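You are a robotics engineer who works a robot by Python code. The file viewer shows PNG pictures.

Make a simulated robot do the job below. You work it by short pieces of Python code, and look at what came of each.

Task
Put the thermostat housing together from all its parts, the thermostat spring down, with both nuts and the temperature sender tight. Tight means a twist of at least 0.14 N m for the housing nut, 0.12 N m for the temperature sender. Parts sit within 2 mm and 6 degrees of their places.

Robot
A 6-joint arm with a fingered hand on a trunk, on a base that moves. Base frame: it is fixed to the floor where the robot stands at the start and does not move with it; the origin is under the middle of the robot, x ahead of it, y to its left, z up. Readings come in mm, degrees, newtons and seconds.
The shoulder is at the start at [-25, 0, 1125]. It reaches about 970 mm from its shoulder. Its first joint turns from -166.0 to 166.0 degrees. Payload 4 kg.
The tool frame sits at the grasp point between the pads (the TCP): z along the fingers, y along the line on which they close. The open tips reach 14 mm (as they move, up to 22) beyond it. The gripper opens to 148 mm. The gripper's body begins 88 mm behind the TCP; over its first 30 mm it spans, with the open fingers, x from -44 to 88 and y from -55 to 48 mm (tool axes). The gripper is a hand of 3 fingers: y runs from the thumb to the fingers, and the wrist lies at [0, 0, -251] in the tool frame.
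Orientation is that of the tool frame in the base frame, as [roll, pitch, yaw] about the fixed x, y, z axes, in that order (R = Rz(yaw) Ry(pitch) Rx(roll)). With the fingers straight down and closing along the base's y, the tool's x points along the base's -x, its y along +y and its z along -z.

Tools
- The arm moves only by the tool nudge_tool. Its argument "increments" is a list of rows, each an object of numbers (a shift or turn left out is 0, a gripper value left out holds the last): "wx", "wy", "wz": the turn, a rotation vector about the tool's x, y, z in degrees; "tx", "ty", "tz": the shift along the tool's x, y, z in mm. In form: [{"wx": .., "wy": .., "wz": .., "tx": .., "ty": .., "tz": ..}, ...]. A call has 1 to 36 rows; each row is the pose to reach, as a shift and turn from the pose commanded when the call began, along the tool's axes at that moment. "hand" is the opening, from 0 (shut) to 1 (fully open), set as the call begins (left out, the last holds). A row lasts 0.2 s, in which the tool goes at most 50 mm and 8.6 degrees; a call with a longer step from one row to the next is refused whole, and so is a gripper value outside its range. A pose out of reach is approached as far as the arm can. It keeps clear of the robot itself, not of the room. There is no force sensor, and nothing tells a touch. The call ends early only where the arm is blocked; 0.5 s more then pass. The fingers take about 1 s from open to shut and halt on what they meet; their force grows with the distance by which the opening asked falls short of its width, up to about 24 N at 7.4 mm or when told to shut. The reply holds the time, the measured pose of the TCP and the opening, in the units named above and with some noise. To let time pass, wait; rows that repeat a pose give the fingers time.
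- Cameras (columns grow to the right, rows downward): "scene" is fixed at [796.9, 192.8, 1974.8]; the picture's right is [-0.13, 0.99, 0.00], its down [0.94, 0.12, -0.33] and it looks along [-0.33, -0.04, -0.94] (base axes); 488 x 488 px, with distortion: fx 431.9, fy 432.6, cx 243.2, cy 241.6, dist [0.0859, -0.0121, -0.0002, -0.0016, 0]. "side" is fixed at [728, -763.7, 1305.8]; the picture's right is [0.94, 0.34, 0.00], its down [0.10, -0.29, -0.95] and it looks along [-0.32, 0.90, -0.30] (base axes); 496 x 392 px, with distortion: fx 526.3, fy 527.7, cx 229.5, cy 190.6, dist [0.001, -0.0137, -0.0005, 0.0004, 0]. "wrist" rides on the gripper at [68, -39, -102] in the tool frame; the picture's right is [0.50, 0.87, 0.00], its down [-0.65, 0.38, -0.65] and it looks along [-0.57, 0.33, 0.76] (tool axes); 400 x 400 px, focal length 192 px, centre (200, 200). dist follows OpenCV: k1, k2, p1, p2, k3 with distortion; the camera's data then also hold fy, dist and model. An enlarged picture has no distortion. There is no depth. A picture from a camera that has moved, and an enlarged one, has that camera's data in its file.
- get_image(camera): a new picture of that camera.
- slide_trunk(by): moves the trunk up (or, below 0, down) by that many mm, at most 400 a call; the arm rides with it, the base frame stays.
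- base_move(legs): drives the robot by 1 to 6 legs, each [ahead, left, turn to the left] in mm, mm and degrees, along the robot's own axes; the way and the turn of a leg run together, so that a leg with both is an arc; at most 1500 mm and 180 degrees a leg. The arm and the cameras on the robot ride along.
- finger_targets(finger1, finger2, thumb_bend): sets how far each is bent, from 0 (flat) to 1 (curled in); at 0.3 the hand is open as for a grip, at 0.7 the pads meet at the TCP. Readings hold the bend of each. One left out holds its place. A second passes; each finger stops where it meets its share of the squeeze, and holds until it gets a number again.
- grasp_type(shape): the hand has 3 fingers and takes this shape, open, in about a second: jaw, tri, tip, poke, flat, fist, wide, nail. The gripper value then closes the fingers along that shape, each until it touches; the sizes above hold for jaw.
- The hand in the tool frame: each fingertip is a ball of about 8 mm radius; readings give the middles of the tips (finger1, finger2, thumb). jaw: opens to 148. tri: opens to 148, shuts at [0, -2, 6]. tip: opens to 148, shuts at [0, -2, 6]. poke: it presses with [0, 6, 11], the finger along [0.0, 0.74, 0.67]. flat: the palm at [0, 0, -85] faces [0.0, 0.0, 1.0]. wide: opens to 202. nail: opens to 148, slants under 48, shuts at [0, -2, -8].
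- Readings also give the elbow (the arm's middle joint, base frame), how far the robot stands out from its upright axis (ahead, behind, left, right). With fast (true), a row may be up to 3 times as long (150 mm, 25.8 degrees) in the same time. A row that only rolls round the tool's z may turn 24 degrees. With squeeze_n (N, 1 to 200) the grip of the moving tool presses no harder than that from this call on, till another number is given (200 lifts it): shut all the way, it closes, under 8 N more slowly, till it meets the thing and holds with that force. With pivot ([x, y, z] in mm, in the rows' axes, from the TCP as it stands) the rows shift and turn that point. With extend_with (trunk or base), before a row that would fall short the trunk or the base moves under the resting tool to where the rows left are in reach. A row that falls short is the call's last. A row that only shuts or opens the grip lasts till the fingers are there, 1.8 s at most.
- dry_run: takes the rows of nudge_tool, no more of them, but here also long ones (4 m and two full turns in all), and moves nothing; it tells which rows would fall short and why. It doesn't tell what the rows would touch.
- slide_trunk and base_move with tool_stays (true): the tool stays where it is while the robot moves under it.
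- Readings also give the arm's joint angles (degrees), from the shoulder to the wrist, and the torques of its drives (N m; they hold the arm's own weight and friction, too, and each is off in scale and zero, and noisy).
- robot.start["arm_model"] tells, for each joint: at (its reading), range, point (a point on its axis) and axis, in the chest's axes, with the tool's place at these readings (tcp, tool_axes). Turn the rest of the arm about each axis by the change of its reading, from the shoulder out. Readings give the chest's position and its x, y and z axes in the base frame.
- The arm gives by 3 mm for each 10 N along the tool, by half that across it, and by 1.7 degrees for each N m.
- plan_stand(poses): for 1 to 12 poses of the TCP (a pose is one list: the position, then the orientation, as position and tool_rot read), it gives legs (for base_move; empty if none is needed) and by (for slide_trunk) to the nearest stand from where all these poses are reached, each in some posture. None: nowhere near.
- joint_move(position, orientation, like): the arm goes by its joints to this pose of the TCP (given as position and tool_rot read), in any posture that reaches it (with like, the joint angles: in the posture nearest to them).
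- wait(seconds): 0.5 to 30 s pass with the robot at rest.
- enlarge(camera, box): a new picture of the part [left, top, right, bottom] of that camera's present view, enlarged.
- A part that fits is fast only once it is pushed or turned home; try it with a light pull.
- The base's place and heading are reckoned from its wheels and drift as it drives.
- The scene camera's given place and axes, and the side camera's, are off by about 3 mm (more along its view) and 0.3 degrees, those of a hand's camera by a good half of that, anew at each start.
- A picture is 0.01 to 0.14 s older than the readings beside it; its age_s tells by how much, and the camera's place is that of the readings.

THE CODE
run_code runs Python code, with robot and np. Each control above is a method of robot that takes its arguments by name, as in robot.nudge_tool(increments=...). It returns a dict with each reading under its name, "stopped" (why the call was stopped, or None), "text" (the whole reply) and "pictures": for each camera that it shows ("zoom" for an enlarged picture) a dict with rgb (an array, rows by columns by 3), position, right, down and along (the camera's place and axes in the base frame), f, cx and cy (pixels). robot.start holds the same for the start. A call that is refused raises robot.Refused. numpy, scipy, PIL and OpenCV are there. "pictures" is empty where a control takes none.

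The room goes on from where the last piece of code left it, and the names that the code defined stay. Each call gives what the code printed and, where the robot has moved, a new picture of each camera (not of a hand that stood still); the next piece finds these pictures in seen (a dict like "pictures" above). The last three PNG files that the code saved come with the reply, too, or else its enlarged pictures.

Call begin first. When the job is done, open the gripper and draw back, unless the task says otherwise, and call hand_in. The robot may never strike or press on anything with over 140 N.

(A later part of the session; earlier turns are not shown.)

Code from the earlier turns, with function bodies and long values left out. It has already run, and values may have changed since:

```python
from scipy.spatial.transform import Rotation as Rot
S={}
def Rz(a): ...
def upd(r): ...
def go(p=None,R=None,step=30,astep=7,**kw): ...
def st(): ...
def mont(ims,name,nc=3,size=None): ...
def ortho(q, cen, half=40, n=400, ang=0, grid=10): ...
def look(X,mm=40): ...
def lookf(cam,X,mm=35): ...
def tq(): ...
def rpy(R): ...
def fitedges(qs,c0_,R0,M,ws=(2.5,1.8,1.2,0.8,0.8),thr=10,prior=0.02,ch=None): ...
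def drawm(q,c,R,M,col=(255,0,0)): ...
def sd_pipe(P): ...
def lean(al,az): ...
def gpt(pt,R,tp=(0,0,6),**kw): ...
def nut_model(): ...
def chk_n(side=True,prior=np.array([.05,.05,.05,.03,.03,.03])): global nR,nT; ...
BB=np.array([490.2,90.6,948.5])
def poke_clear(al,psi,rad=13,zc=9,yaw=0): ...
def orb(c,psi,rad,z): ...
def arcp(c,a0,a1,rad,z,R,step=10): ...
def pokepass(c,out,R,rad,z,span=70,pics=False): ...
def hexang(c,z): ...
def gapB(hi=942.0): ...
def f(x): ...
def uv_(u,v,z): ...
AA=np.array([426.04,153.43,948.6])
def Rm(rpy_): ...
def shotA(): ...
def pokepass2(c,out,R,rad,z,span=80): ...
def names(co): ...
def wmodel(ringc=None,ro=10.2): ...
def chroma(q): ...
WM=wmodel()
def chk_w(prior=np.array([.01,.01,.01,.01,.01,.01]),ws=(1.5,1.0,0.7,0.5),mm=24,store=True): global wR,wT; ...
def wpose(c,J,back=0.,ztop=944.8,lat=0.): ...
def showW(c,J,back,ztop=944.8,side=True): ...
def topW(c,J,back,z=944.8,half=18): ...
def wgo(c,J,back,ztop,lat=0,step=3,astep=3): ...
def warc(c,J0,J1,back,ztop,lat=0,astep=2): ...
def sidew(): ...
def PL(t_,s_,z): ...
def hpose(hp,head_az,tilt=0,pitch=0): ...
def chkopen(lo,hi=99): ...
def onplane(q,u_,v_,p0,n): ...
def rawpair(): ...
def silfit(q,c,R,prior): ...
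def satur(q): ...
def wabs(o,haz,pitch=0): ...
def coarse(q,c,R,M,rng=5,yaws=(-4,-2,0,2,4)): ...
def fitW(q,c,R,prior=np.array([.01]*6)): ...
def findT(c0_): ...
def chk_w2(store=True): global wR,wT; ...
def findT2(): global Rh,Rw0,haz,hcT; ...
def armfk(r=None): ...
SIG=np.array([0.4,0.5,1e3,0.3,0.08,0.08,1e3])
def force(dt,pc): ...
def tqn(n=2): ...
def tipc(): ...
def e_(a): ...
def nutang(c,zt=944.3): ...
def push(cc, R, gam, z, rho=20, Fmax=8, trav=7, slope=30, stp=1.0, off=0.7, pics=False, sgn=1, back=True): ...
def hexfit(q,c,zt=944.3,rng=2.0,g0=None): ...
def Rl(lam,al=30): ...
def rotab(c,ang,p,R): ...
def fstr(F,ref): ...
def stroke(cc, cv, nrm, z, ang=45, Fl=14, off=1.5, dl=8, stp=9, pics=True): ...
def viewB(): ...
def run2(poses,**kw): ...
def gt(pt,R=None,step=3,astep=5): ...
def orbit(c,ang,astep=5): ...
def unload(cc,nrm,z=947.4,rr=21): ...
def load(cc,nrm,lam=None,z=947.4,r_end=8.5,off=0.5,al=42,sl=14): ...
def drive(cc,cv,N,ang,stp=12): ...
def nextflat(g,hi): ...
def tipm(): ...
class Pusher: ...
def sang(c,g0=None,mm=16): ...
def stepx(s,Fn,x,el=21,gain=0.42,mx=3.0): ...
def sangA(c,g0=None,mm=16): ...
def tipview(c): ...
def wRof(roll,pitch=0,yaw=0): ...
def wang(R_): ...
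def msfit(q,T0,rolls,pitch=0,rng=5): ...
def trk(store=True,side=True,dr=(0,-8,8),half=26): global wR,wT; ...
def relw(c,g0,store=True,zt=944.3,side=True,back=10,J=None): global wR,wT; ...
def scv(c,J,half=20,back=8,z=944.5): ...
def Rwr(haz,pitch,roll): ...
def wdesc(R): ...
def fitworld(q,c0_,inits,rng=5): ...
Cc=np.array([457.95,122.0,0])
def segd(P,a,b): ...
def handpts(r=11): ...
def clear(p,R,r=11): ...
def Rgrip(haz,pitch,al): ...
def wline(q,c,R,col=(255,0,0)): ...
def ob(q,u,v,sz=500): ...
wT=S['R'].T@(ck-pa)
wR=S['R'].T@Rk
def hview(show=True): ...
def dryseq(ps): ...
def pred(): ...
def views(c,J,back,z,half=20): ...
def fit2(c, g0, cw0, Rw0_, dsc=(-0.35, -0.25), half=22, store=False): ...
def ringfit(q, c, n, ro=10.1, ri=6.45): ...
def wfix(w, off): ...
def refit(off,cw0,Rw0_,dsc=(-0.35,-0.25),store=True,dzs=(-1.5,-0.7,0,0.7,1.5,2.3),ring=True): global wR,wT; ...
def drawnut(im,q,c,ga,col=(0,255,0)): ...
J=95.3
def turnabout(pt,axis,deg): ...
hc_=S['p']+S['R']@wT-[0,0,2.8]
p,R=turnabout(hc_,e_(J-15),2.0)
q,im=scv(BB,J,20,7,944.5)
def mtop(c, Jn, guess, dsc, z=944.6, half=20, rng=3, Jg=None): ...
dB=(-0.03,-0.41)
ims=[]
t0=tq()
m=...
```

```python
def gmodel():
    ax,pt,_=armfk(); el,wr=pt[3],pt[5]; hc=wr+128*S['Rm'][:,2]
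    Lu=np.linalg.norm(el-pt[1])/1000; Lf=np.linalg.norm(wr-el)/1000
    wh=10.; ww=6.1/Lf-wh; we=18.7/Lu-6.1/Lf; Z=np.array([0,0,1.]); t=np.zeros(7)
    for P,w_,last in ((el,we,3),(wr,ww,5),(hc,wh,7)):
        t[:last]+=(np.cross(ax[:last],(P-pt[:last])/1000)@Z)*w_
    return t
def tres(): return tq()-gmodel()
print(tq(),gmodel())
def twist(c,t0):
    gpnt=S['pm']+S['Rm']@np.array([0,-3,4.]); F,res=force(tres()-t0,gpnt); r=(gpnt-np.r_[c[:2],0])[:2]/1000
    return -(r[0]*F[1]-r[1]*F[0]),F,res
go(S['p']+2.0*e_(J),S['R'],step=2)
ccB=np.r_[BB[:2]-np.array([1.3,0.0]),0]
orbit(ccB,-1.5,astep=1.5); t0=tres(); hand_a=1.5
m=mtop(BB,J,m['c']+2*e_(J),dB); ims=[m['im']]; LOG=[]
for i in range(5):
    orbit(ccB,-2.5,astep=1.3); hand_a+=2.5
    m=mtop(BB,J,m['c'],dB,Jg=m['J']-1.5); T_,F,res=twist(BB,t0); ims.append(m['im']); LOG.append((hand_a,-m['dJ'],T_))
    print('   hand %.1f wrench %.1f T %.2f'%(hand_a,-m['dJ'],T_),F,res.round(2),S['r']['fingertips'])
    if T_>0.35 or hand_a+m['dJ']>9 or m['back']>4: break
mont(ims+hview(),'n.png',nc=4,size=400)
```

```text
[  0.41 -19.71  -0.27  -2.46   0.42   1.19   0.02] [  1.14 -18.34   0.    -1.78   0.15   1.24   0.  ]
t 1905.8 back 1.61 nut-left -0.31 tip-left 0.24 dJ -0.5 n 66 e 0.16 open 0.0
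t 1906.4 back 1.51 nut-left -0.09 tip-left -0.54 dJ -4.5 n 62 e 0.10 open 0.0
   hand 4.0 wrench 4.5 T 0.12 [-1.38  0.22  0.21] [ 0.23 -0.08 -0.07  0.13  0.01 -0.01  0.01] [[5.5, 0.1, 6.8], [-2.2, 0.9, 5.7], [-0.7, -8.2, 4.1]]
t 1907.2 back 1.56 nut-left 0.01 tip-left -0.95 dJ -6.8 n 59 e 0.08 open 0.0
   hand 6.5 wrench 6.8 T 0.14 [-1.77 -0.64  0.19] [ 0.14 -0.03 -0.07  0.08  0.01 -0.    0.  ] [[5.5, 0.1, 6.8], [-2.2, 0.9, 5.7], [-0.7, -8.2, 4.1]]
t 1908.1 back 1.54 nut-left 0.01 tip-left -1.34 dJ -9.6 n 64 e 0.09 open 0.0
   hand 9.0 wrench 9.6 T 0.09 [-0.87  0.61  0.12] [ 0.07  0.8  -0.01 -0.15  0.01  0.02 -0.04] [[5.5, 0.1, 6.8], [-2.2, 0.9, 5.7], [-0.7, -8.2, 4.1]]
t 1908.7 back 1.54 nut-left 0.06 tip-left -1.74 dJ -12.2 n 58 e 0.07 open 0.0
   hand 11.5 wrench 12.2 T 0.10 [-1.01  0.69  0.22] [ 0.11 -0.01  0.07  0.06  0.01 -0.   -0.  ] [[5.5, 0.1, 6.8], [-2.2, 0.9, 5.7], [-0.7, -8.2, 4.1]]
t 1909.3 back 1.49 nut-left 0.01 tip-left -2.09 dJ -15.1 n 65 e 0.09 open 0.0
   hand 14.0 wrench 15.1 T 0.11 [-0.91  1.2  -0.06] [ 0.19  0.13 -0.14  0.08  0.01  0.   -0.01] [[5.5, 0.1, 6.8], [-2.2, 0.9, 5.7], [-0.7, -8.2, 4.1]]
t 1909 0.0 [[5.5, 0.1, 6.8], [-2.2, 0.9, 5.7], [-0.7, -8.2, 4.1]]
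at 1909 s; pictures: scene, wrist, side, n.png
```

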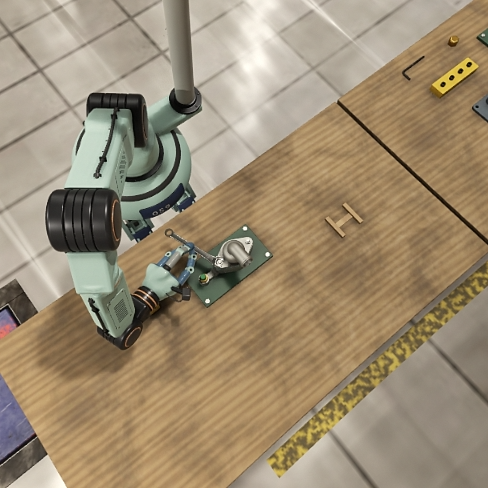

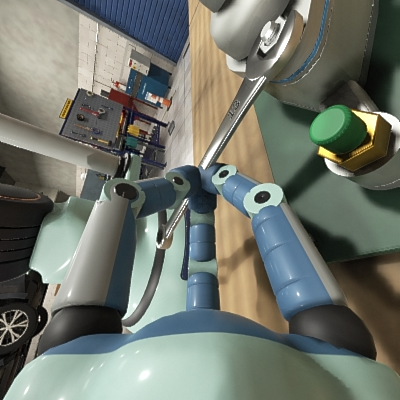

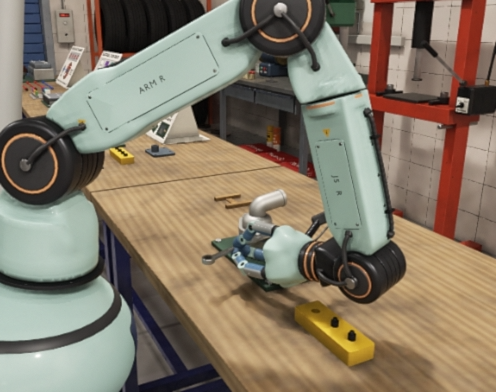

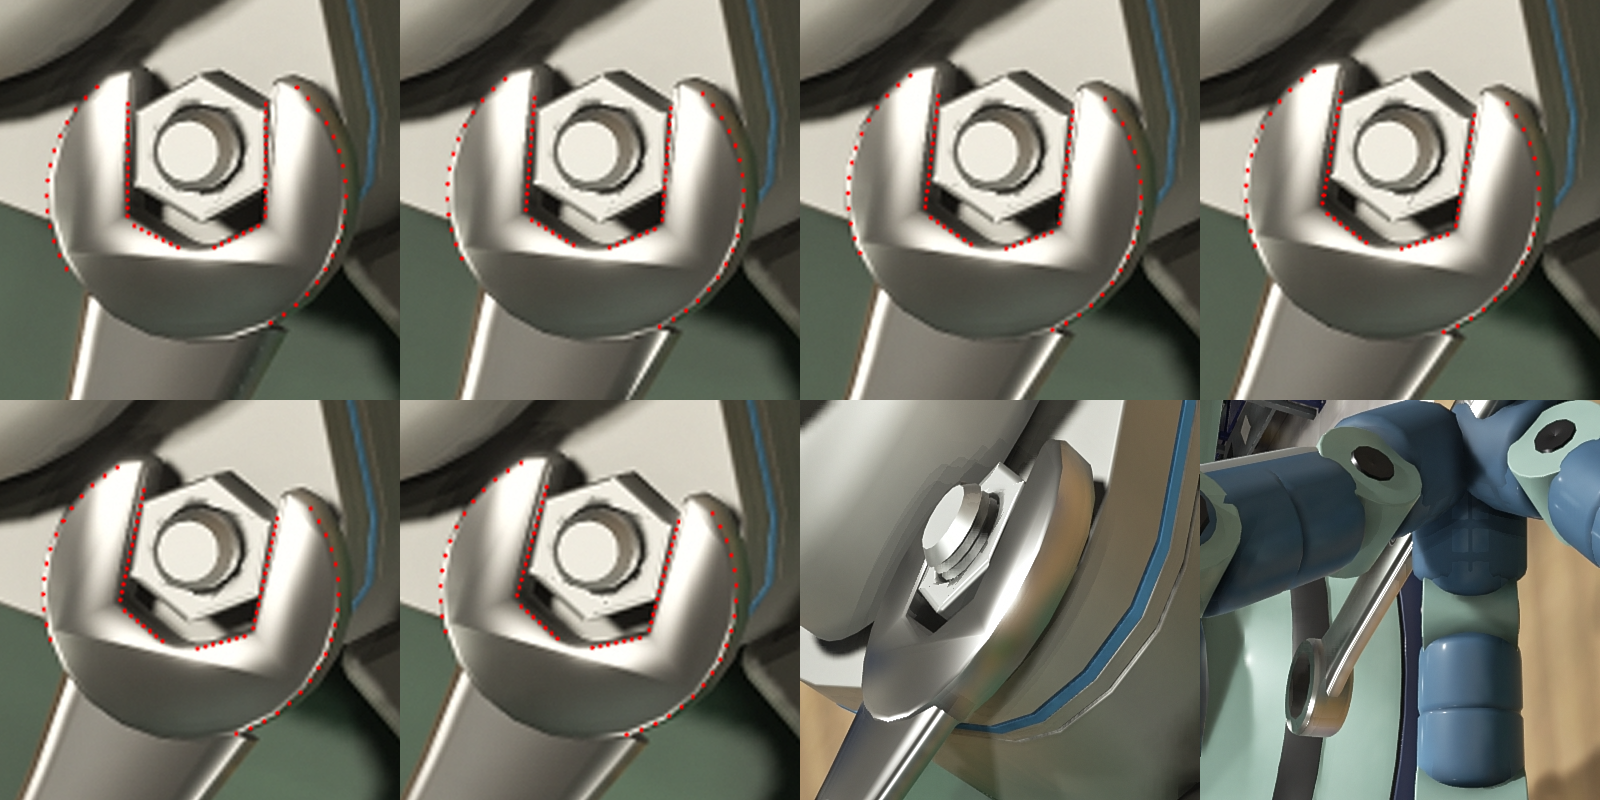

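```python
ims=[]
for i in range(8):
    p_,R_=rotab(ccB,-3.5,S['p'],S['R']); cl=clear(p_,R_)
    orbit(ccB,-3.5,astep=1.2); hand_a+=3.5
    m=mtop(BB,J,m['c'],dB,Jg=m['J']-3); T_,F,res=twist(BB,t0); ims.append(m['im']); LOG.append((hand_a,-m['dJ'],T_))
    print('   hand %.1f wrench %.1f T %.2f'%(hand_a,-m['dJ'],T_),F,res.round(2),S['r']['fingertips'],cl)
    if T_>0.40 or hand_a+m['dJ']>6 or m['back']>4: break
mont(ims+hview(),'n.png',nc=5,size=360); st()
```

```text
t 1910.2 back 1.52 nut-left 0.07 tip-left -2.64 dJ -18.9 n 66 e 0.09 open 0.0
   hand 17.5 wrench 18.9 T 0.12 [-0.91  1.38  0.07] [ 0.29  0.11 -0.06  0.15  0.02 -0.    0.  ] [[5.5, 0.1, 6.8], [-2.2, 0.9, 5.7], [-0.7, -8.2, 4.1]] peg/wrist 14 hex/f1 20 tray/palm 25 cap/f1 25
t 1911.2 back 1.53 nut-left 0.03 tip-left -2.93 dJ -21.4 n 65 e 0.07 open 0.0
   hand 21.0 wrench 21.4 T 0.13 [-2.24 -1.16  0.24] [ 0.07  0.23 -0.03 -0.    0.    0.01  0.01] [[5.5, 0.1, 6.8], [-2.2, 0.9, 5.7], [-0.7, -8.2, 4.1]] peg/wrist 13 hex/f1 23 tray/palm 27 plate/f1 27
t 1912.1 back 1.56 nut-left 0.19 tip-left -3.78 dJ -27.1 n 62 e 0.13 open 0.0
   hand 24.5 wrench 27.1 T 0.13 [-1.34  0.68  0.26] [ 0.29  0.17 -0.05  0.15  0.02 -0.   -0.  ] [[5.5, 0.1, 6.8], [-2.2, 0.9, 5.7], [-0.7, -8.2, 4.1]] peg/wrist 13 hex/f1 26 plate/f1 27 tray/wrist 28
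t 1913.2 back 1.58 nut-left 0.15 tip-left -4.09 dJ -30.1 n 64 e 0.11 open 0.0
   hand 28.0 wrench 30.1 T 0.17 [-1.48  1.35  0.36] [ 0.22  0.25 -0.03  0.1   0.01  0.    0.05] [[5.5, 0.1, 6.8], [-2.2, 0.9, 5.7], [-0.7, -8.2, 4.1]] peg/wrist 16 plate/f1 27 tray/wrist 28 hex/f1 30
t 1914.1 back 1.56 nut-left 0.07 tip-left -4.29 dJ -32.4 n 65 e 0.11 open 0.0
   hand 31.5 wrench 32.4 T 0.09 [-1.87 -0.63  0.86] [0.62 1.21 0.03 0.19 0.03 0.02 0.05] [[5.5, 0.1, 6.8], [-2.2, 0.9, 5.7], [-0.7, -8.2, 4.1]] peg/wrist 22 plate/f1 27 tray/wrist 31 hex/f1 33
t 1915.0 back 1.05 nut-left -0.03 tip-left -4.93 dJ -35.9 n 67 e 0.13 open 0.0
   hand 35.0 wrench 35.9 T -0.29 [ 0.05 -4.96  1.42] [ 0.19  0.76 -0.03 -0.02  0.01  0.02  0.06] [[5.5, 0.1, 6.8], [-2.2, 0.9, 5.7], [-0.7, -8.2, 4.1]] plate/f1 27 peg/wrist 30 bench/palm 35 tray/wrist 36
t 1915.9 back 1.00 nut-left -0.04 tip-left -5.04 dJ -36.6 n 61 e 0.11 open 0.0
   hand 38.5 wrench 36.6 T 0.23 [-4.43 -0.78  0.41] [ 0.15  0.61  0.02 -0.01  0.01  0.01  0.02] [[5.5, 0.1, 6.8], [-2.2, 0.9, 5.7], [-0.4, -6.8, 4.2]] plate/f1 27 bench/palm 35 hex/f1 39 peg/wrist 40
t 1916.8 back 1.00 nut-left 0.00 tip-left -5.54 dJ -40.7 n 66 e 0.13 open 0.0
   hand 42.0 wrench 40.7 T 0.05 [-4.01 -2.82  1.26] [ 0.31  0.98 -0.14  0.06  0.02  0.02 -0.01] [[5.8, 1.3, 7.4], [-2.2, 0.9, 5.7], [-0.4, -6.8, 4.2]] plate/f1 27 bench/palm 35 flange/f1 38 hex/f1 42
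t 1917 0.0 [[5.8, 1.3, 7.4], [-2.2, 0.9, 5.7], [-0.4, -6.8, 4.2]]
pos [429.8  29.4 940.6] err [ 2.81 -3.11 -0.7 ] rerr [ 0.05 -0.25  0.09] phi -65.7 open 0.0 tips [[5.8, 1.3, 7.4], [-2.2, 0.9, 5.7], [-0.4, -6.8, 4.2]] q [43.6, 44.0, 0.0, 132.8, 57.2, 81.1, -2.8]
at 1917 s; pictures: scene, wrist, side, n.png
```

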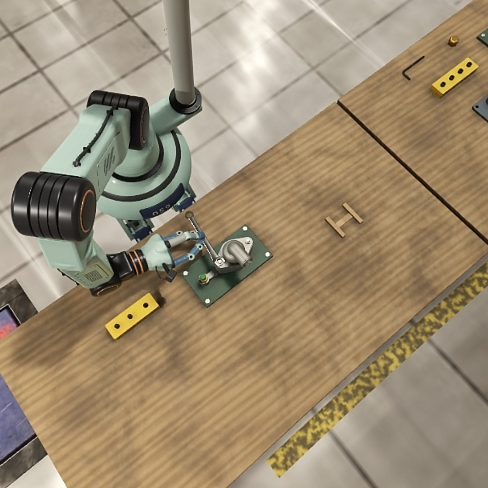

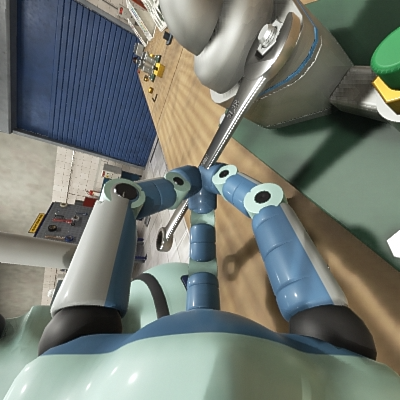

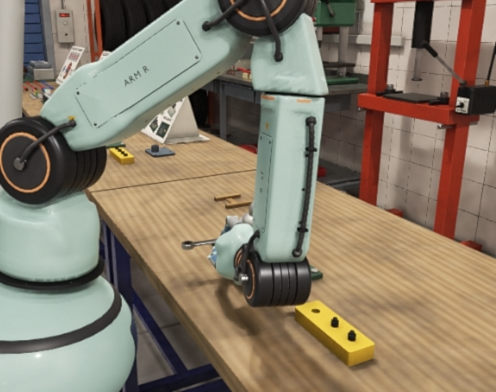

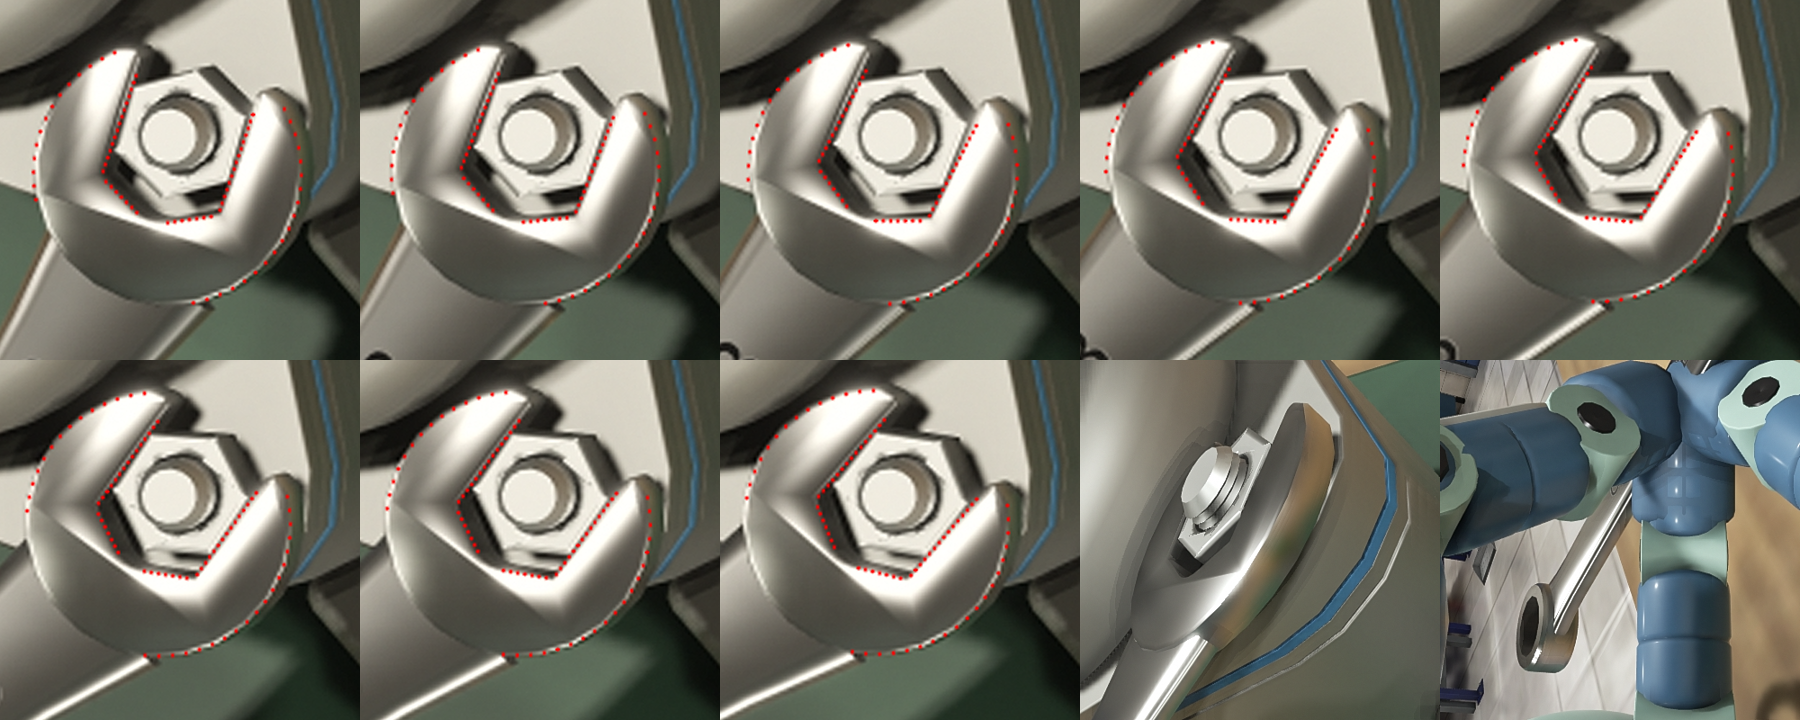

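```python
print(tq(),gmodel(),t0,tres()-t0)
ax,pt,_=armfk(); gp_=S['pm']+S['Rm']@np.array([0,-3,4.])
Jv=np.cross(ax,(gp_-pt)/1000); psi=m['J']+165
print('per N push',Jv@e_(psi-90),'\nper N outward',Jv@e_(psi),'\nper N up',Jv[:,2],'\nper Nm Mz',ax[:,2])
def nutang(c,g0,dsc,z=944.3):
    q=lookf('scene',np.r_[c[:2],z],16); ga,d,s_,im=hexfit(q,np.r_[c[:2]+np.array(dsc),0],rng=0.25,g0=g0); return ga,s_,im
ga,s_,im=nutang(BB,-2,dB); print(ga,s_)
mont([im,lookf('scene',np.array([460,60,940.]),70)['rgb'],look(np.array([460,60,940.]),60)['rgb']],'n.png',nc=3,size=600)
```

```text
[ -0.43 -15.46  -0.28   1.47  -0.3    1.43  -0.03] [  1.23 -15.05   0.     0.27  -0.11   1.25  -0.  ] [-1.7  -1.86 -0.14 -0.51  1.05 -0.04 -0.  ] [ 0.04  1.45 -0.14  1.7  -1.24  0.22 -0.03]
per N push [-0.3   0.09  0.    0.24 -0.03  0.05 -0.  ] 
per N outward [-0.03  0.14  0.    0.29 -0.25 -0.03 -0.  ] 
per N up [-0.   -0.19  0.    0.11 -0.02  0.25 -0.  ] 
per Nm Mz [-0.99 -0.09  0.   -0.09 -0.99 -0.08 -0.21]
-0.75 456.2469972750651
at 1917 s; pictures: n.png
```

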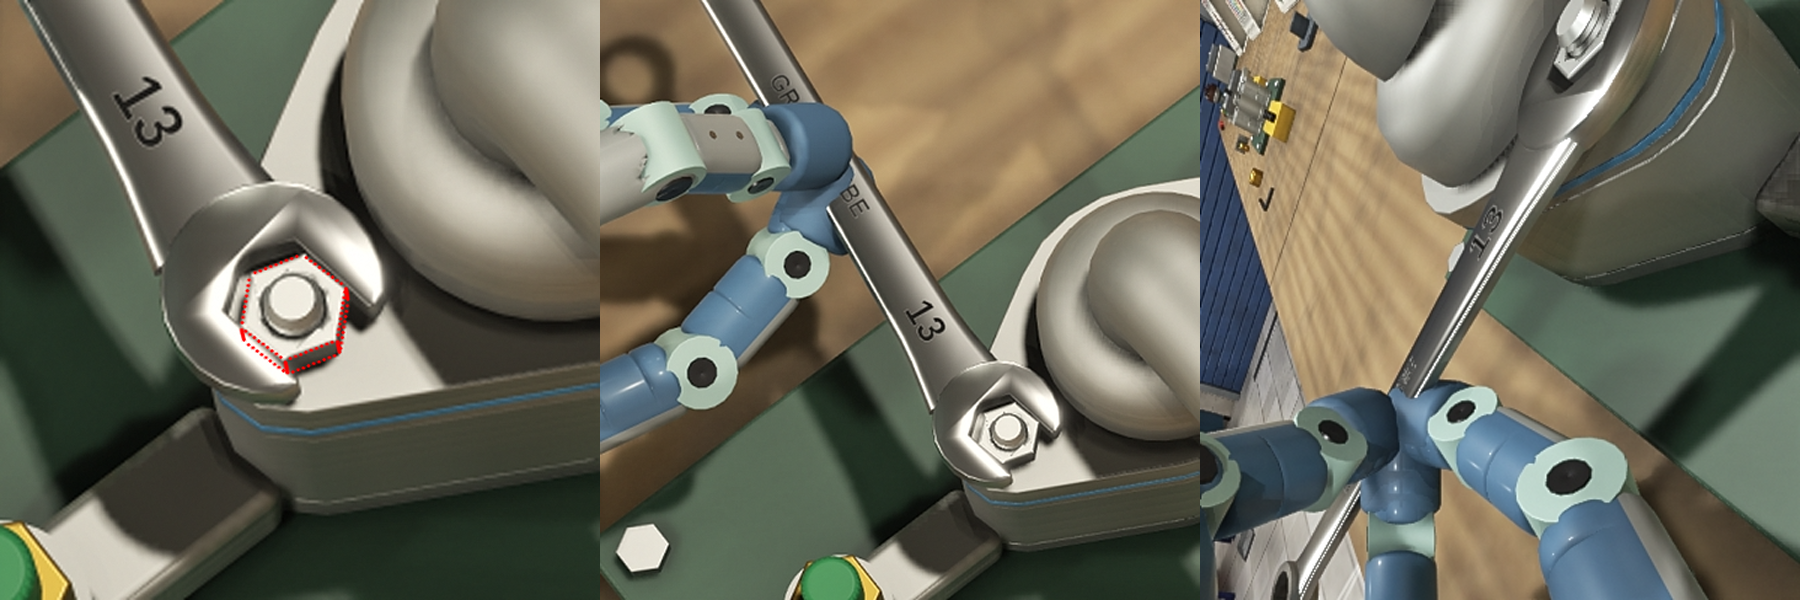

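```python
tl=tres(); ims=[]
orbit(ccB,+6,astep=2); hand_a-=6
orbit(ccB,-1.2,astep=1.2); hand_a+=1.2
t0=(tres()+(upd(robot.wait(seconds=0.5)) and tres()))/2
def pushfit(c,dt):
    ax,pt,_=armfk(); gp_=S['pm']+S['Rm']@np.array([0,-3,4.]); Jv=np.cross(ax,(gp_-pt)/1000)
    r=(gp_-np.r_[c[:2],0])[:2]; psi=np.degrees(np.arctan2(r[1],r[0])); B_=np.stack([e_(psi-90),e_(psi),[0,0,1.]],1)
    W=(Jv@B_)/SIG[:,None]; x=np.linalg.lstsq(W,dt/SIG,rcond=None)[0]; return x,x[0]*np.linalg.norm(r)/1000,dt-(Jv@B_)@x
print('previous load',pushfit(BB,tl-t0))
m=mtop(BB,J,m['c'],dB,Jg=m['J']+2); print('nut',nutang(BB,-1,dB)[0],S['pm']-S['p'])
for i in range(5):
    orbit(ccB,-1.2,astep=1.2); hand_a+=1.2
    x,T_,res=pushfit(BB,tres()-t0); m=mtop(BB,J,m['c'],dB,Jg=m['J']-1); ga,s_,im=nutang(BB,-1,dB); ims.append(im[122:366,122:366])
    print('   hand %.1f wrench %.1f nut %.1f T %.2f'%(hand_a,-m['dJ'],35.2-ga,T_),x,(tres()-t0).round(2),(S['pm']-S['p']).round(1),S['r']['fingertips'])
    if T_>0.42: break
mont(ims+hview(),'n.png',nc=4,size=400)
```

```text
previous load (array([ 5.45, -0.53, -0.21]), np.float64(0.45890207240591835), array([-0.09, -0.23, -0.01, -0.02, -0.  , -0.  , -0.01]))
t 1918.8 back 0.04 nut-left 0.20 tip-left -6.43 dJ -41.6 n 65 e 0.12 open 0.0
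nut 0.5 [ 2.23 -0.83 -0.5 ]
t 1919.4 back 0.11 nut-left 0.10 tip-left -6.34 dJ -41.8 n 70 e 0.17 open 0.0
   hand 38.4 wrench 41.8 nut 34.7 T 0.10 [ 1.21 -0.12 -0.42] [-0.18  0.54  0.05  0.31  0.01 -0.04 -0.03] [ 1.6 -1.5 -0.5] [[4.8, 0.6, 7.2], [-2.2, 0.9, 5.7], [0.2, -7.9, 3.8]]
t 1919.8 back 0.11 nut-left 0.15 tip-left -6.58 dJ -43.6 n 64 e 0.12 open 0.0
   hand 39.6 wrench 43.6 nut 34.7 T 0.25 [ 2.97  0.5  -0.25] [-0.95 -0.25  0.13  0.97 -0.22  0.05 -0.03] [ 2.7 -1.  -0.5] [[4.8, 0.6, 7.2], [-2.2, 0.9, 5.7], [0.2, -7.9, 3.8]]
t 1920.2 back 0.15 nut-left 0.15 tip-left -6.64 dJ -44.3 n 65 e 0.13 open 0.0
   hand 40.8 wrench 44.3 nut 35.5 T 0.37 [ 4.44 -0.16 -0.14] [-1.44 -0.29  0.13  1.13 -0.11  0.16 -0.03] [ 3.4 -0.8  0.4] [[4.8, 0.6, 7.2], [-2.2, 0.9, 5.7], [0.2, -7.9, 3.8]]
t 1920.7 back 0.17 nut-left -0.09 tip-left -6.05 dJ -41.0 n 66 e 0.10 open 0.0
   hand 42.0 wrench 41.0 nut 36.2 T 0.47 [ 5.58 -0.13 -0.29] [-1.45  0.23  0.22  1.62 -0.15  0.18 -0.01] [ 3.6 -2.5 -1.3] [[4.8, 0.6, 7.2], [-2.2, 0.9, 5.7], [0.9, -7.5, 4.0]]
t 1921 0.0 [[4.8, 0.6, 7.2], [-2.2, 0.9, 5.7], [0.9, -7.5, 4.0]]
at 1921 s; pictures: scene, wrist, side, n.png
```

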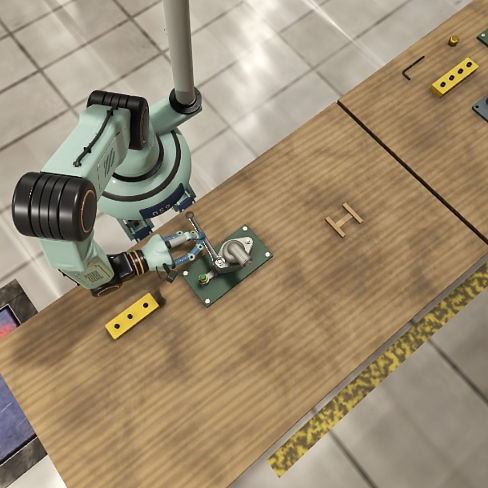

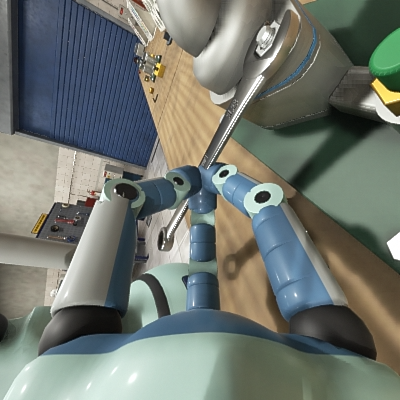

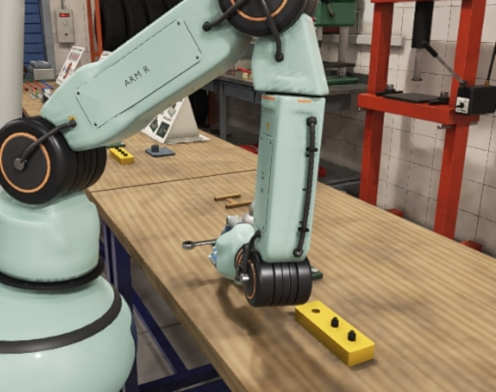

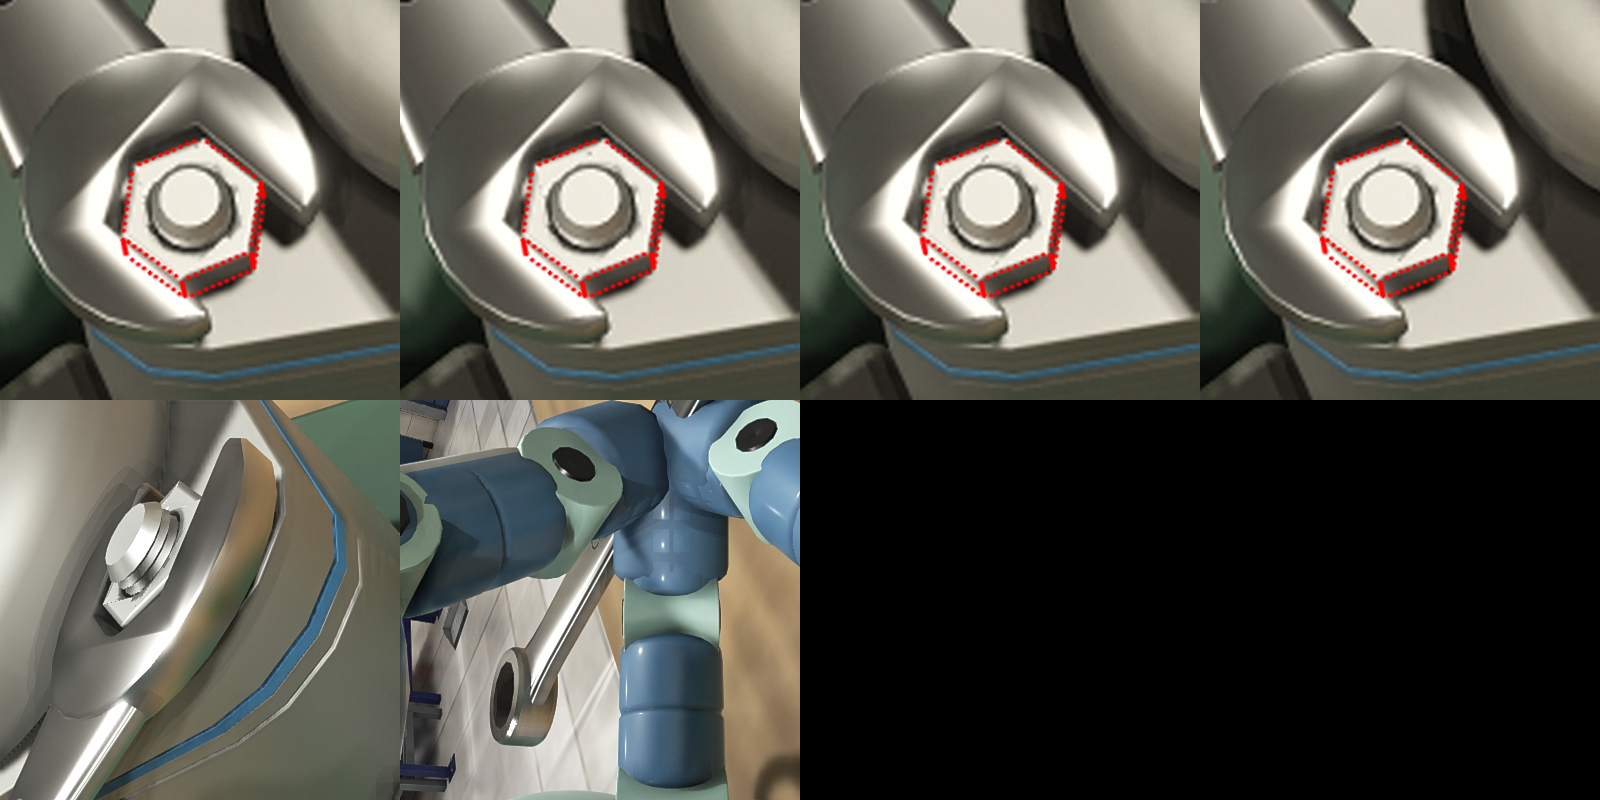

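```python
orbit(ccB,+5.5,astep=2); hand_a-=5.5
Jn=60.3
m=mtop(BB,Jn,m['c'],dB,Jg=57); ims=[m['im']]
for d in (4,6,8):
    b0=m['back']
    go(S['p']-d*e_(Jn),S['R'],step=2)
    m=mtop(BB,Jn,m['c']-0.8*d*e_(Jn),dB,Jg=m['J']); ims.append(m['im']); print(pushfit(BB,tres()-t0)[0])
    if m['back']-b0<0.45*d: print('not following'); break
ga,s_,im=nutang(BB,0,dB); print('nut',ga)
mont(ims+hview(),'n.png',nc=3,size=500); st()
```

```text
t 1921.6 back 0.58 nut-left 0.35 tip-left -1.45 dJ -7.1 n 67 e 0.15 open 0.0
t 1922.3 back 4.53 nut-left 0.57 tip-left -1.10 dJ -6.3 n 58 e 0.14 open 0.0
[ 0.41 -0.27 -0.13]
t 1923.2 back 10.55 nut-left 0.81 tip-left -0.70 dJ -5.8 n 63 e 0.09 open 0.0
[ 0.53 -0.39 -0.22]
t 1924.2 back 17.22 nut-left 0.43 tip-left -0.12 dJ -2.3 n 62 e 0.09 open 0.0
[-0.27 -0.4  -0.06]
nut -2.75
t 1924 0.0 [[4.8, 0.6, 7.2], [-2.2, 0.9, 5.7], [0.1, -7.8, 4.3]]
pos [426.8  10.6 940.1] err [ 2.88 -0.61 -1.2 ] rerr [-0.24  0.14  0.09] phi -62.4 open 0.0 tips [[4.8, 0.6, 7.2], [-2.2, 0.9, 5.7], [0.1, -7.8, 4.3]] q [44.4, 44.4, 0.0, 130.0, 50.7, 82.2, -0.7]
at 1924 s; pictures: scene, wrist, side, n.png
```

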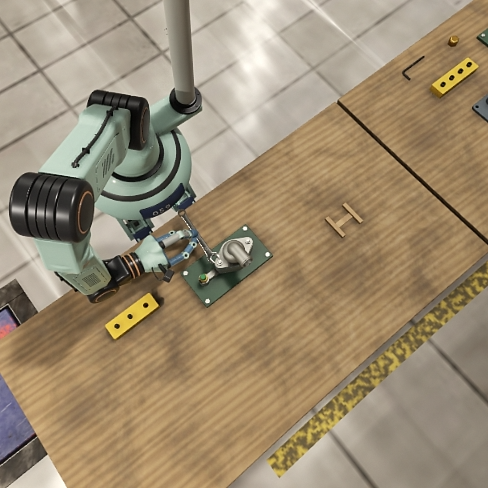

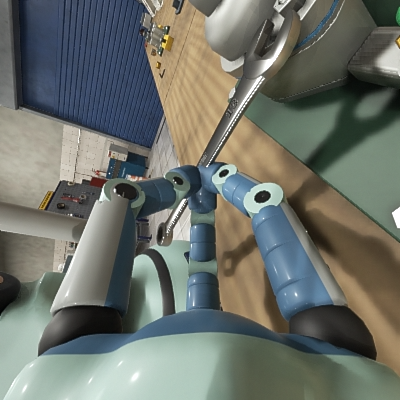

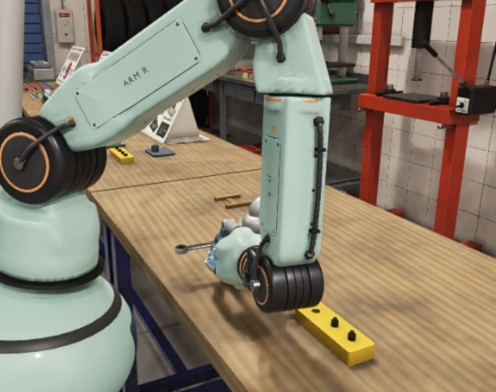

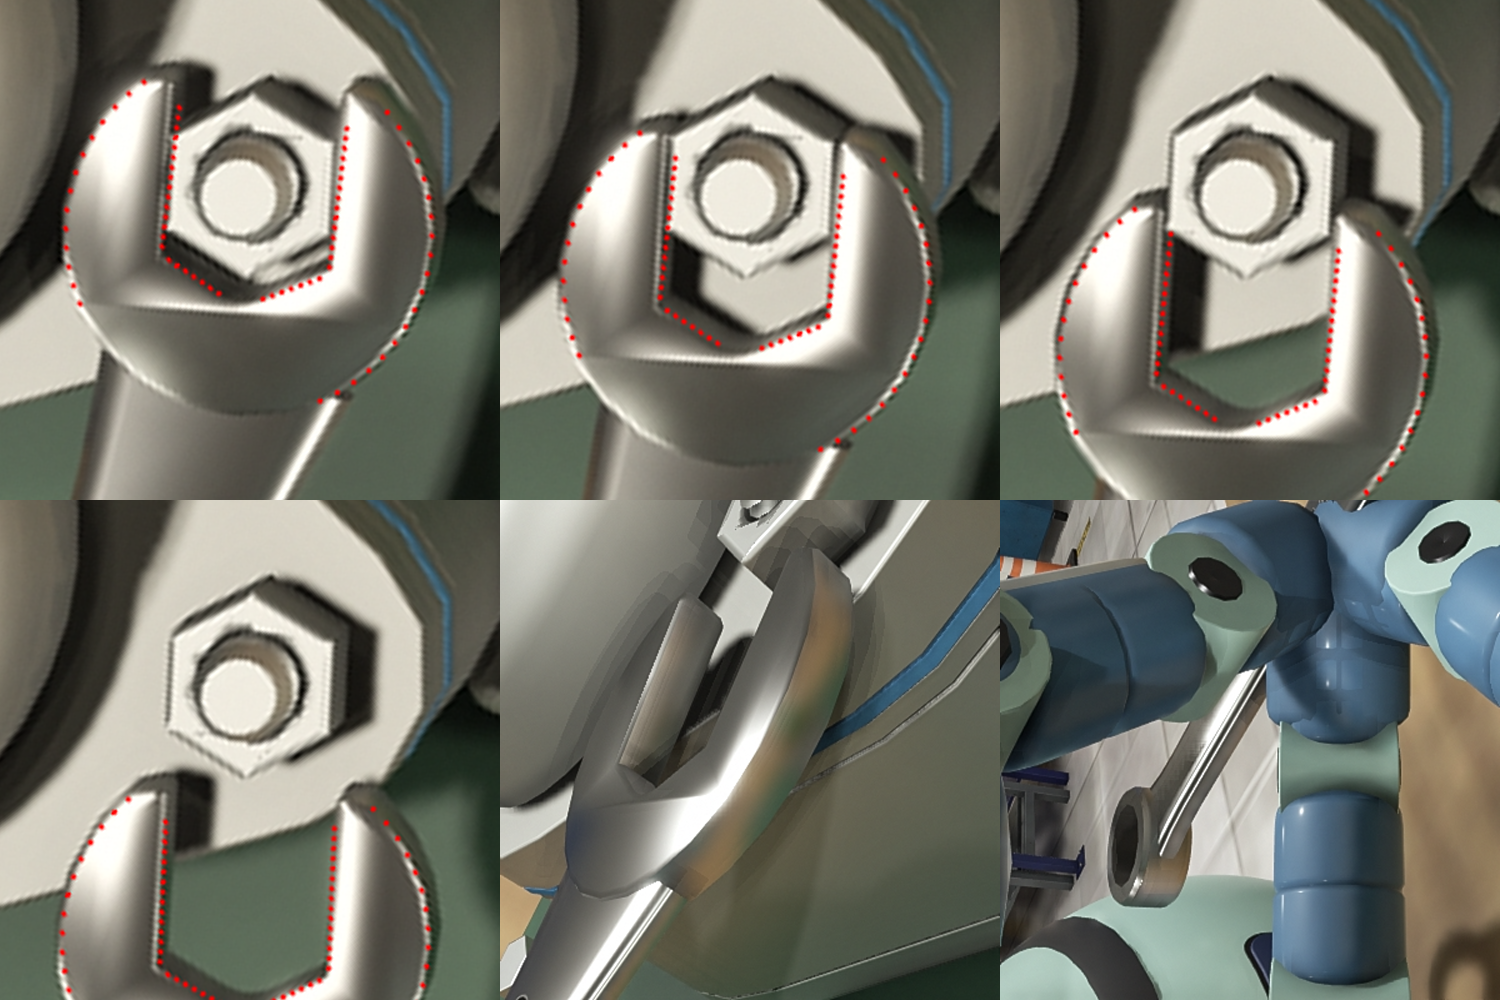

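```python
cw=np.r_[m['c'][:2],944.8]
c2_,R2_,ims=refit(np.array([2.0,-0.5,-1.6]),cw,Rwr(43,0,0),dsc=dB,dzs=(-1,0,1,2))
p0,R0=S['p'].copy(),S['R'].copy()
way=[(p0+np.array([-2,-6,22]),R0)]
way.append((orb(BB,-115,112,972),Rgrip(65,0,70)))
way.append((orb(BB,-90,120,975),Rgrip(90,0,60)))
for ps_ in (-65,-40,-15): way.append((orb(BB,ps_,125,972),Rgrip(ps_+180,0,52)))
for az_ in (10,35,60,80): way.append((orb(Cc,az_,175,958),Rgrip(az_+180,0,55)))
JA=-77.4
way.append(wpose(AA,JA,30,962))
print(dryseq(way+[wpose(AA,JA,15,945),wpose(AA,JA,0,945),wpose(AA,JA-25,0,945),wpose(AA,JA-50,0,945)]))
for p,R in way: print(p,clear(p,R))
mont(ims,'n.png',nc=2,size=450)
```

```text
head [480.63  73.52 947.29] [40.59  1.81  3.47] 0.08 [67, 33] 2nd [480.33  73.39 946.33] [41.97 -0.13  2.18] [63, 18]
ring (array([368.23, -25.06, 945.71]), [0.71, 0.71]) 149.5 -> [41.22  1.18  3.46]
in hand [ 81.79 -13.52  11.1 ] [-74.62   0.94   3.8 ]
would fall short: row 9, 15 (row 9: joint 5 at its end (1 is at the shoulder); short by 70.0 mm and 305.0 degrees; another posture of the arm reaches the last pose; with extend_with the robot looks for a place from which the rows are in reach)
[421.92   5.21 963.3 ] plate/f1 53 bench/palm 57 peg/wrist 66 hex/f1 66
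[442.87 -10.91 972.  ] cap/f1 56 hex/f1 60 plate/f1 63 tray/palm 68
[490.2 -29.4 975. ] cap/f1 53 hex/f1 59 plate/f1 64 bench/f1 79
[543.03 -22.69 972.  ] cap/f1 47 hex/f1 52 plate/f1 63 tray/f2 66
[585.96  10.25 972.  ] cap/f1 47 hex/f1 51 plate/f1 65 tray/f2 72
[610.94  58.25 972.  ] cap/f1 60 plate/f1 61 hex/f1 63 pipe/cam 64
[630.29 152.39 958.  ] pipe/cam 53 bench/f1 62 plate/f1 85 dome/cam 106
[601.3  222.38 958.  ] pipe/cam 58 bench/f1 62 plate/f1 102 dome/cam 106
[545.45 273.55 958.  ] bench/f1 62 pipe/cam 74 plate/f1 91 dome/cam 106
[488.34 294.34 958.  ] bench/f1 62 plate/f1 75 pipe/cam 90 flange/f1 101
[409.08 268.22 957.4 ] bench/palm 57 plate/f1 61 flange/f1 78 dome/f1 102
at 1924 s; pictures: scene, wrist, side, n.png
```

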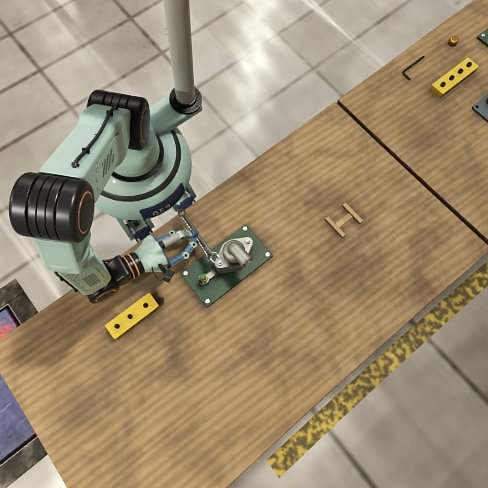

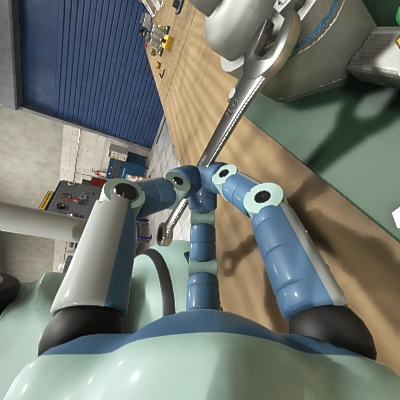

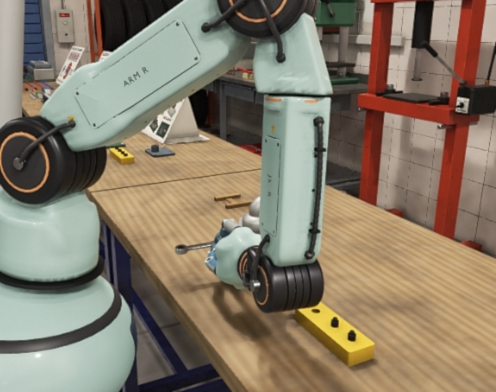

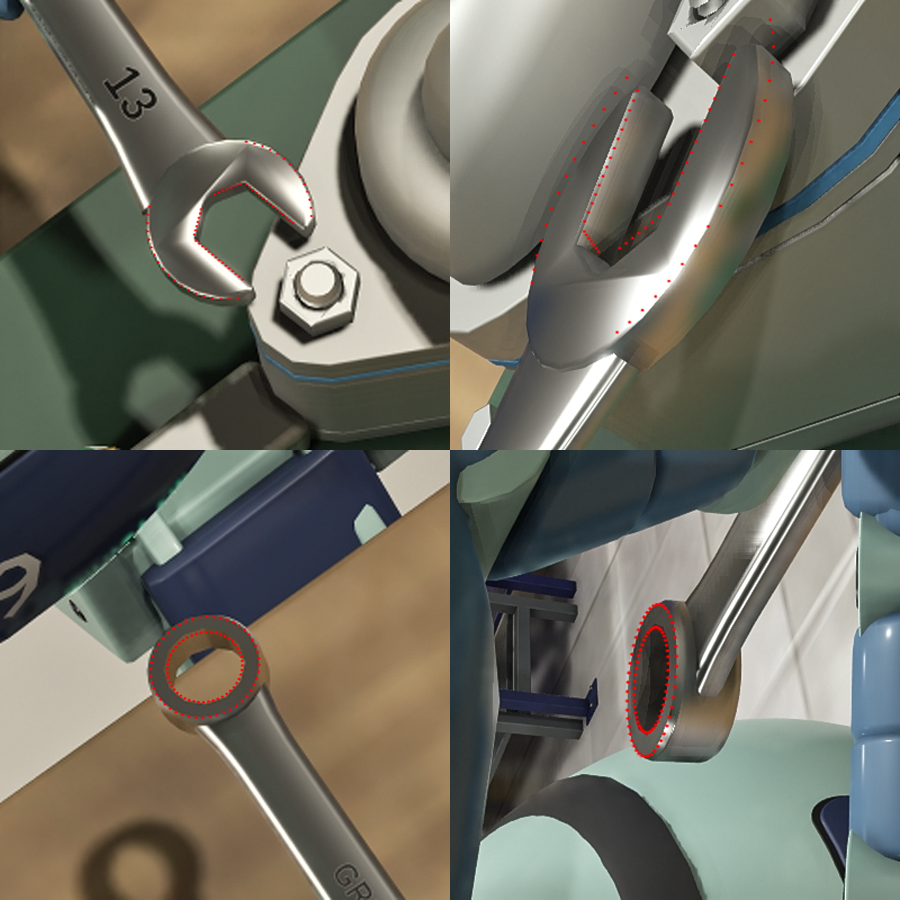

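```python
way=[(p0+np.array([-1,-4,20]),R0),(orb(BB,-115,112,965),Rgrip(65,0,74)),(orb(BB,-90,120,968),Rgrip(90,0,72))]
for ps_ in (-65,-40,-15): way.append((orb(BB,ps_,125,965),Rgrip(ps_+180,0,68)))
way.append((orb(Cc,10,175,948),Rgrip(190,0,68)))
print(dryseq(way))
for p,R in way: print(p,clear(p,R))
if dryseq(way).startswith('every'):
    for p,R in way:
        go(p,R,step=15,astep=6); print(S['r']['fingertips'],S['r']['joint angles'])
    way2=[(orb(Cc,az_,175,945),Rgrip(az_+180,0,70)) for az_ in (35,60,80)]+[wpose(AA,JA,30,955)]
    print(dryseq(way2+[wpose(AA,JA,15,945),wpose(AA,JA,0,945),wpose(AA,JA-25,0,945),wpose(AA,JA-50,0,945)]))
    for p,R in way2: print(p,clear(p,R))
mont(hview(),'n.png',nc=2,size=450)
```

```text
every row is in reach
[422.92   7.21 961.3 ] plate/f1 51 bench/palm 55 peg/wrist 63 hex/f1 64
[442.87 -10.91 965.  ] cap/f1 52 tray/palm 53 hex/f1 53 peg/wrist 54
[490.2 -29.4 968. ] cap/f1 43 hex/f1 48 tray/palm 53 plate/f1 55
[543.03 -22.69 965.  ] cap/f1 40 hex/f1 44 plate/f1 54 tray/f2 55
[585.96  10.25 965.  ] cap/f1 41 hex/f1 44 plate/f1 55 tray/f2 66
[610.94  58.25 965.  ] pipe/cam 45 plate/f1 53 cap/f1 55 hex/f1 56
[630.29 152.39 948.  ] pipe/cam 47 bench/f1 51 plate/f1 77 dome/cam 98
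[[4.8, 0.6, 7.2], [-2.2, 0.9, 5.7], [0.1, -7.8, 4.3]] [45.6, 41.2, 0.0, 131.6, 49.6, 83.6, 0.3]
[[4.8, 0.6, 7.2], [-2.2, 0.9, 5.7], [0.1, -7.8, 4.3]] [36.6, 40.7, 0.0, 117.1, 32.8, 90.2, 4.8]
[[4.8, 0.6, 7.2], [-2.2, 0.9, 5.7], [0.1, -7.8, 4.3]] [28.7, 44.6, 0.0, 100.4, 16.5, 100.4, 4.6]
[[4.8, 0.6, 7.2], [-2.2, 0.9, 5.7], [0.1, -7.8, 4.3]] [19.3, 48.1, 0.0, 86.3, 1.1, 106.2, -2.0]
[[4.8, 0.6, 7.2], [-2.2, 0.9, 5.7], [0.1, -7.8, 4.3]] [9.3, 52.7, 0.0, 75.1, -14.0, 111.0, -12.0]
[[4.8, 0.6, 7.2], [-2.2, 0.9, 5.7], [0.1, -7.8, 4.3]] [-1.3, 54.4, 0.0, 71.3, -29.0, 109.4, -22.4]
[[4.8, 0.6, 7.2], [-2.2, 0.9, 5.7], [0.1, -7.8, 4.3]] [-12.4, 60.2, 0.0, 61.8, -42.6, 107.1, -32.9]
every row is in reach
[601.3  222.38 945.  ] bench/f1 48 pipe/cam 57 plate/f1 93 dome/cam 97
[545.45 273.55 945.  ] bench/f1 48 plate/f1 75 pipe/cam 78 dome/cam 97
[488.34 294.34 945.  ] bench/f1 48 plate/f1 58 flange/cam 93 pipe/cam 96
[409.08 268.22 950.4 ] bench/palm 50 plate/f1 55 flange/f1 77 dome/f1 102
t 1934 0.0 [[4.8, 0.6, 7.2], [-2.2, 0.9, 5.7], [0.1, -7.8, 4.3]]
at 1934 s; pictures: scene, wrist, side, n.png
```

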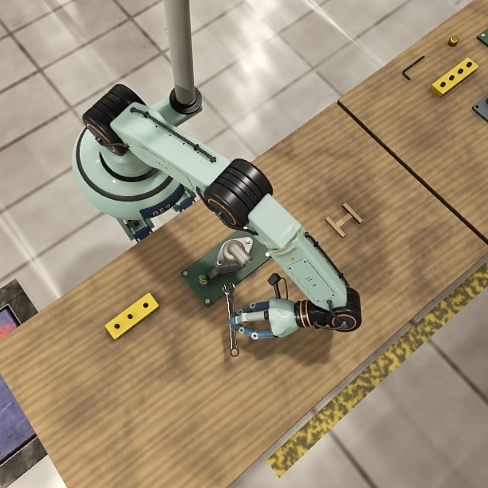

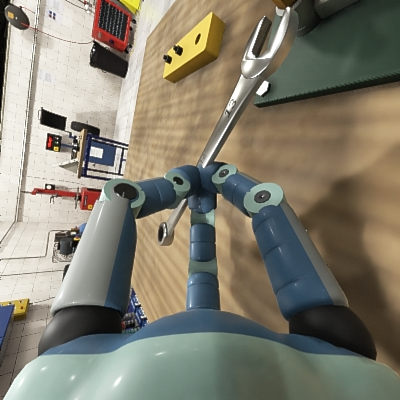

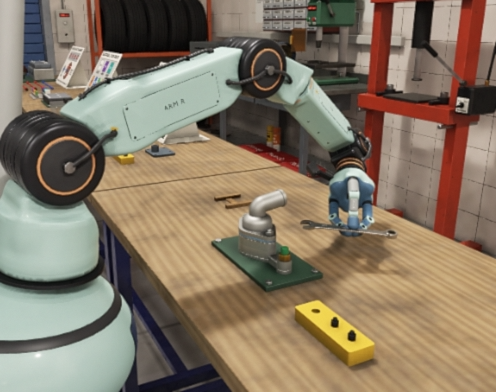

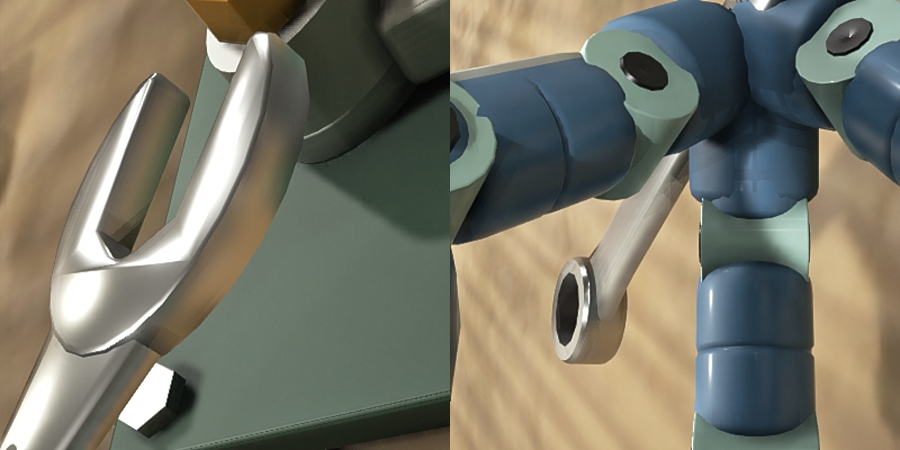

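```python
g=S['p']+S['R']@np.array([0,-3,6.])
cw=S['p']+S['R']@wT+[1,0,-1]
c2_,R2_,ims=refit(np.array([1.2,-0.3,-1.5]),cw,S['R']@wR,dsc=(0,0),dzs=(-2,-1,0,1,2,3),store=False)
pa=S['p']+np.array([1.2,-0.3,-1.5]); T_=S['R'].T@(c2_-pa); R_=S['R'].T@R2_; print(T_,wang(R_),T_+R_@Rz(-15)@np.array([-T_[0],0,-2.75])); st()
mont([lookf('side',g,35)['rgb'],lookf('scene',g,35)['rgb']]+ims[:2],'n.png',nc=2,size=550)
```

```text
head [554.72 121.45 955.15] [191.76   2.88  -5.62] 0.11 [72, 54] 2nd [554.68 121.47 955.09] [192.13   3.13  -5.23] [72, 52]
ring (array([700.16, 153.7 , 946.07]), [0.56, 0.56]) 149.3 -> [192.56   4.07  -5.66]
[ 80.93 -14.33  12.37] [-73.53   0.84   4.73] [ 0.49 -5.03 11.96]
pos [631.5 152.1 948.9] err [ 1.21 -0.29  0.9 ] rerr [-0.12  0.08  0.1 ] phi 100.3 open 0.0 tips [[4.8, 0.6, 7.2], [-2.2, 0.9, 5.7], [0.1, -7.8, 4.3]] q [-12.4, 60.2, 0.0, 61.8, -42.6, 107.1, -32.9]
at 1934 s; pictures: n.png
```

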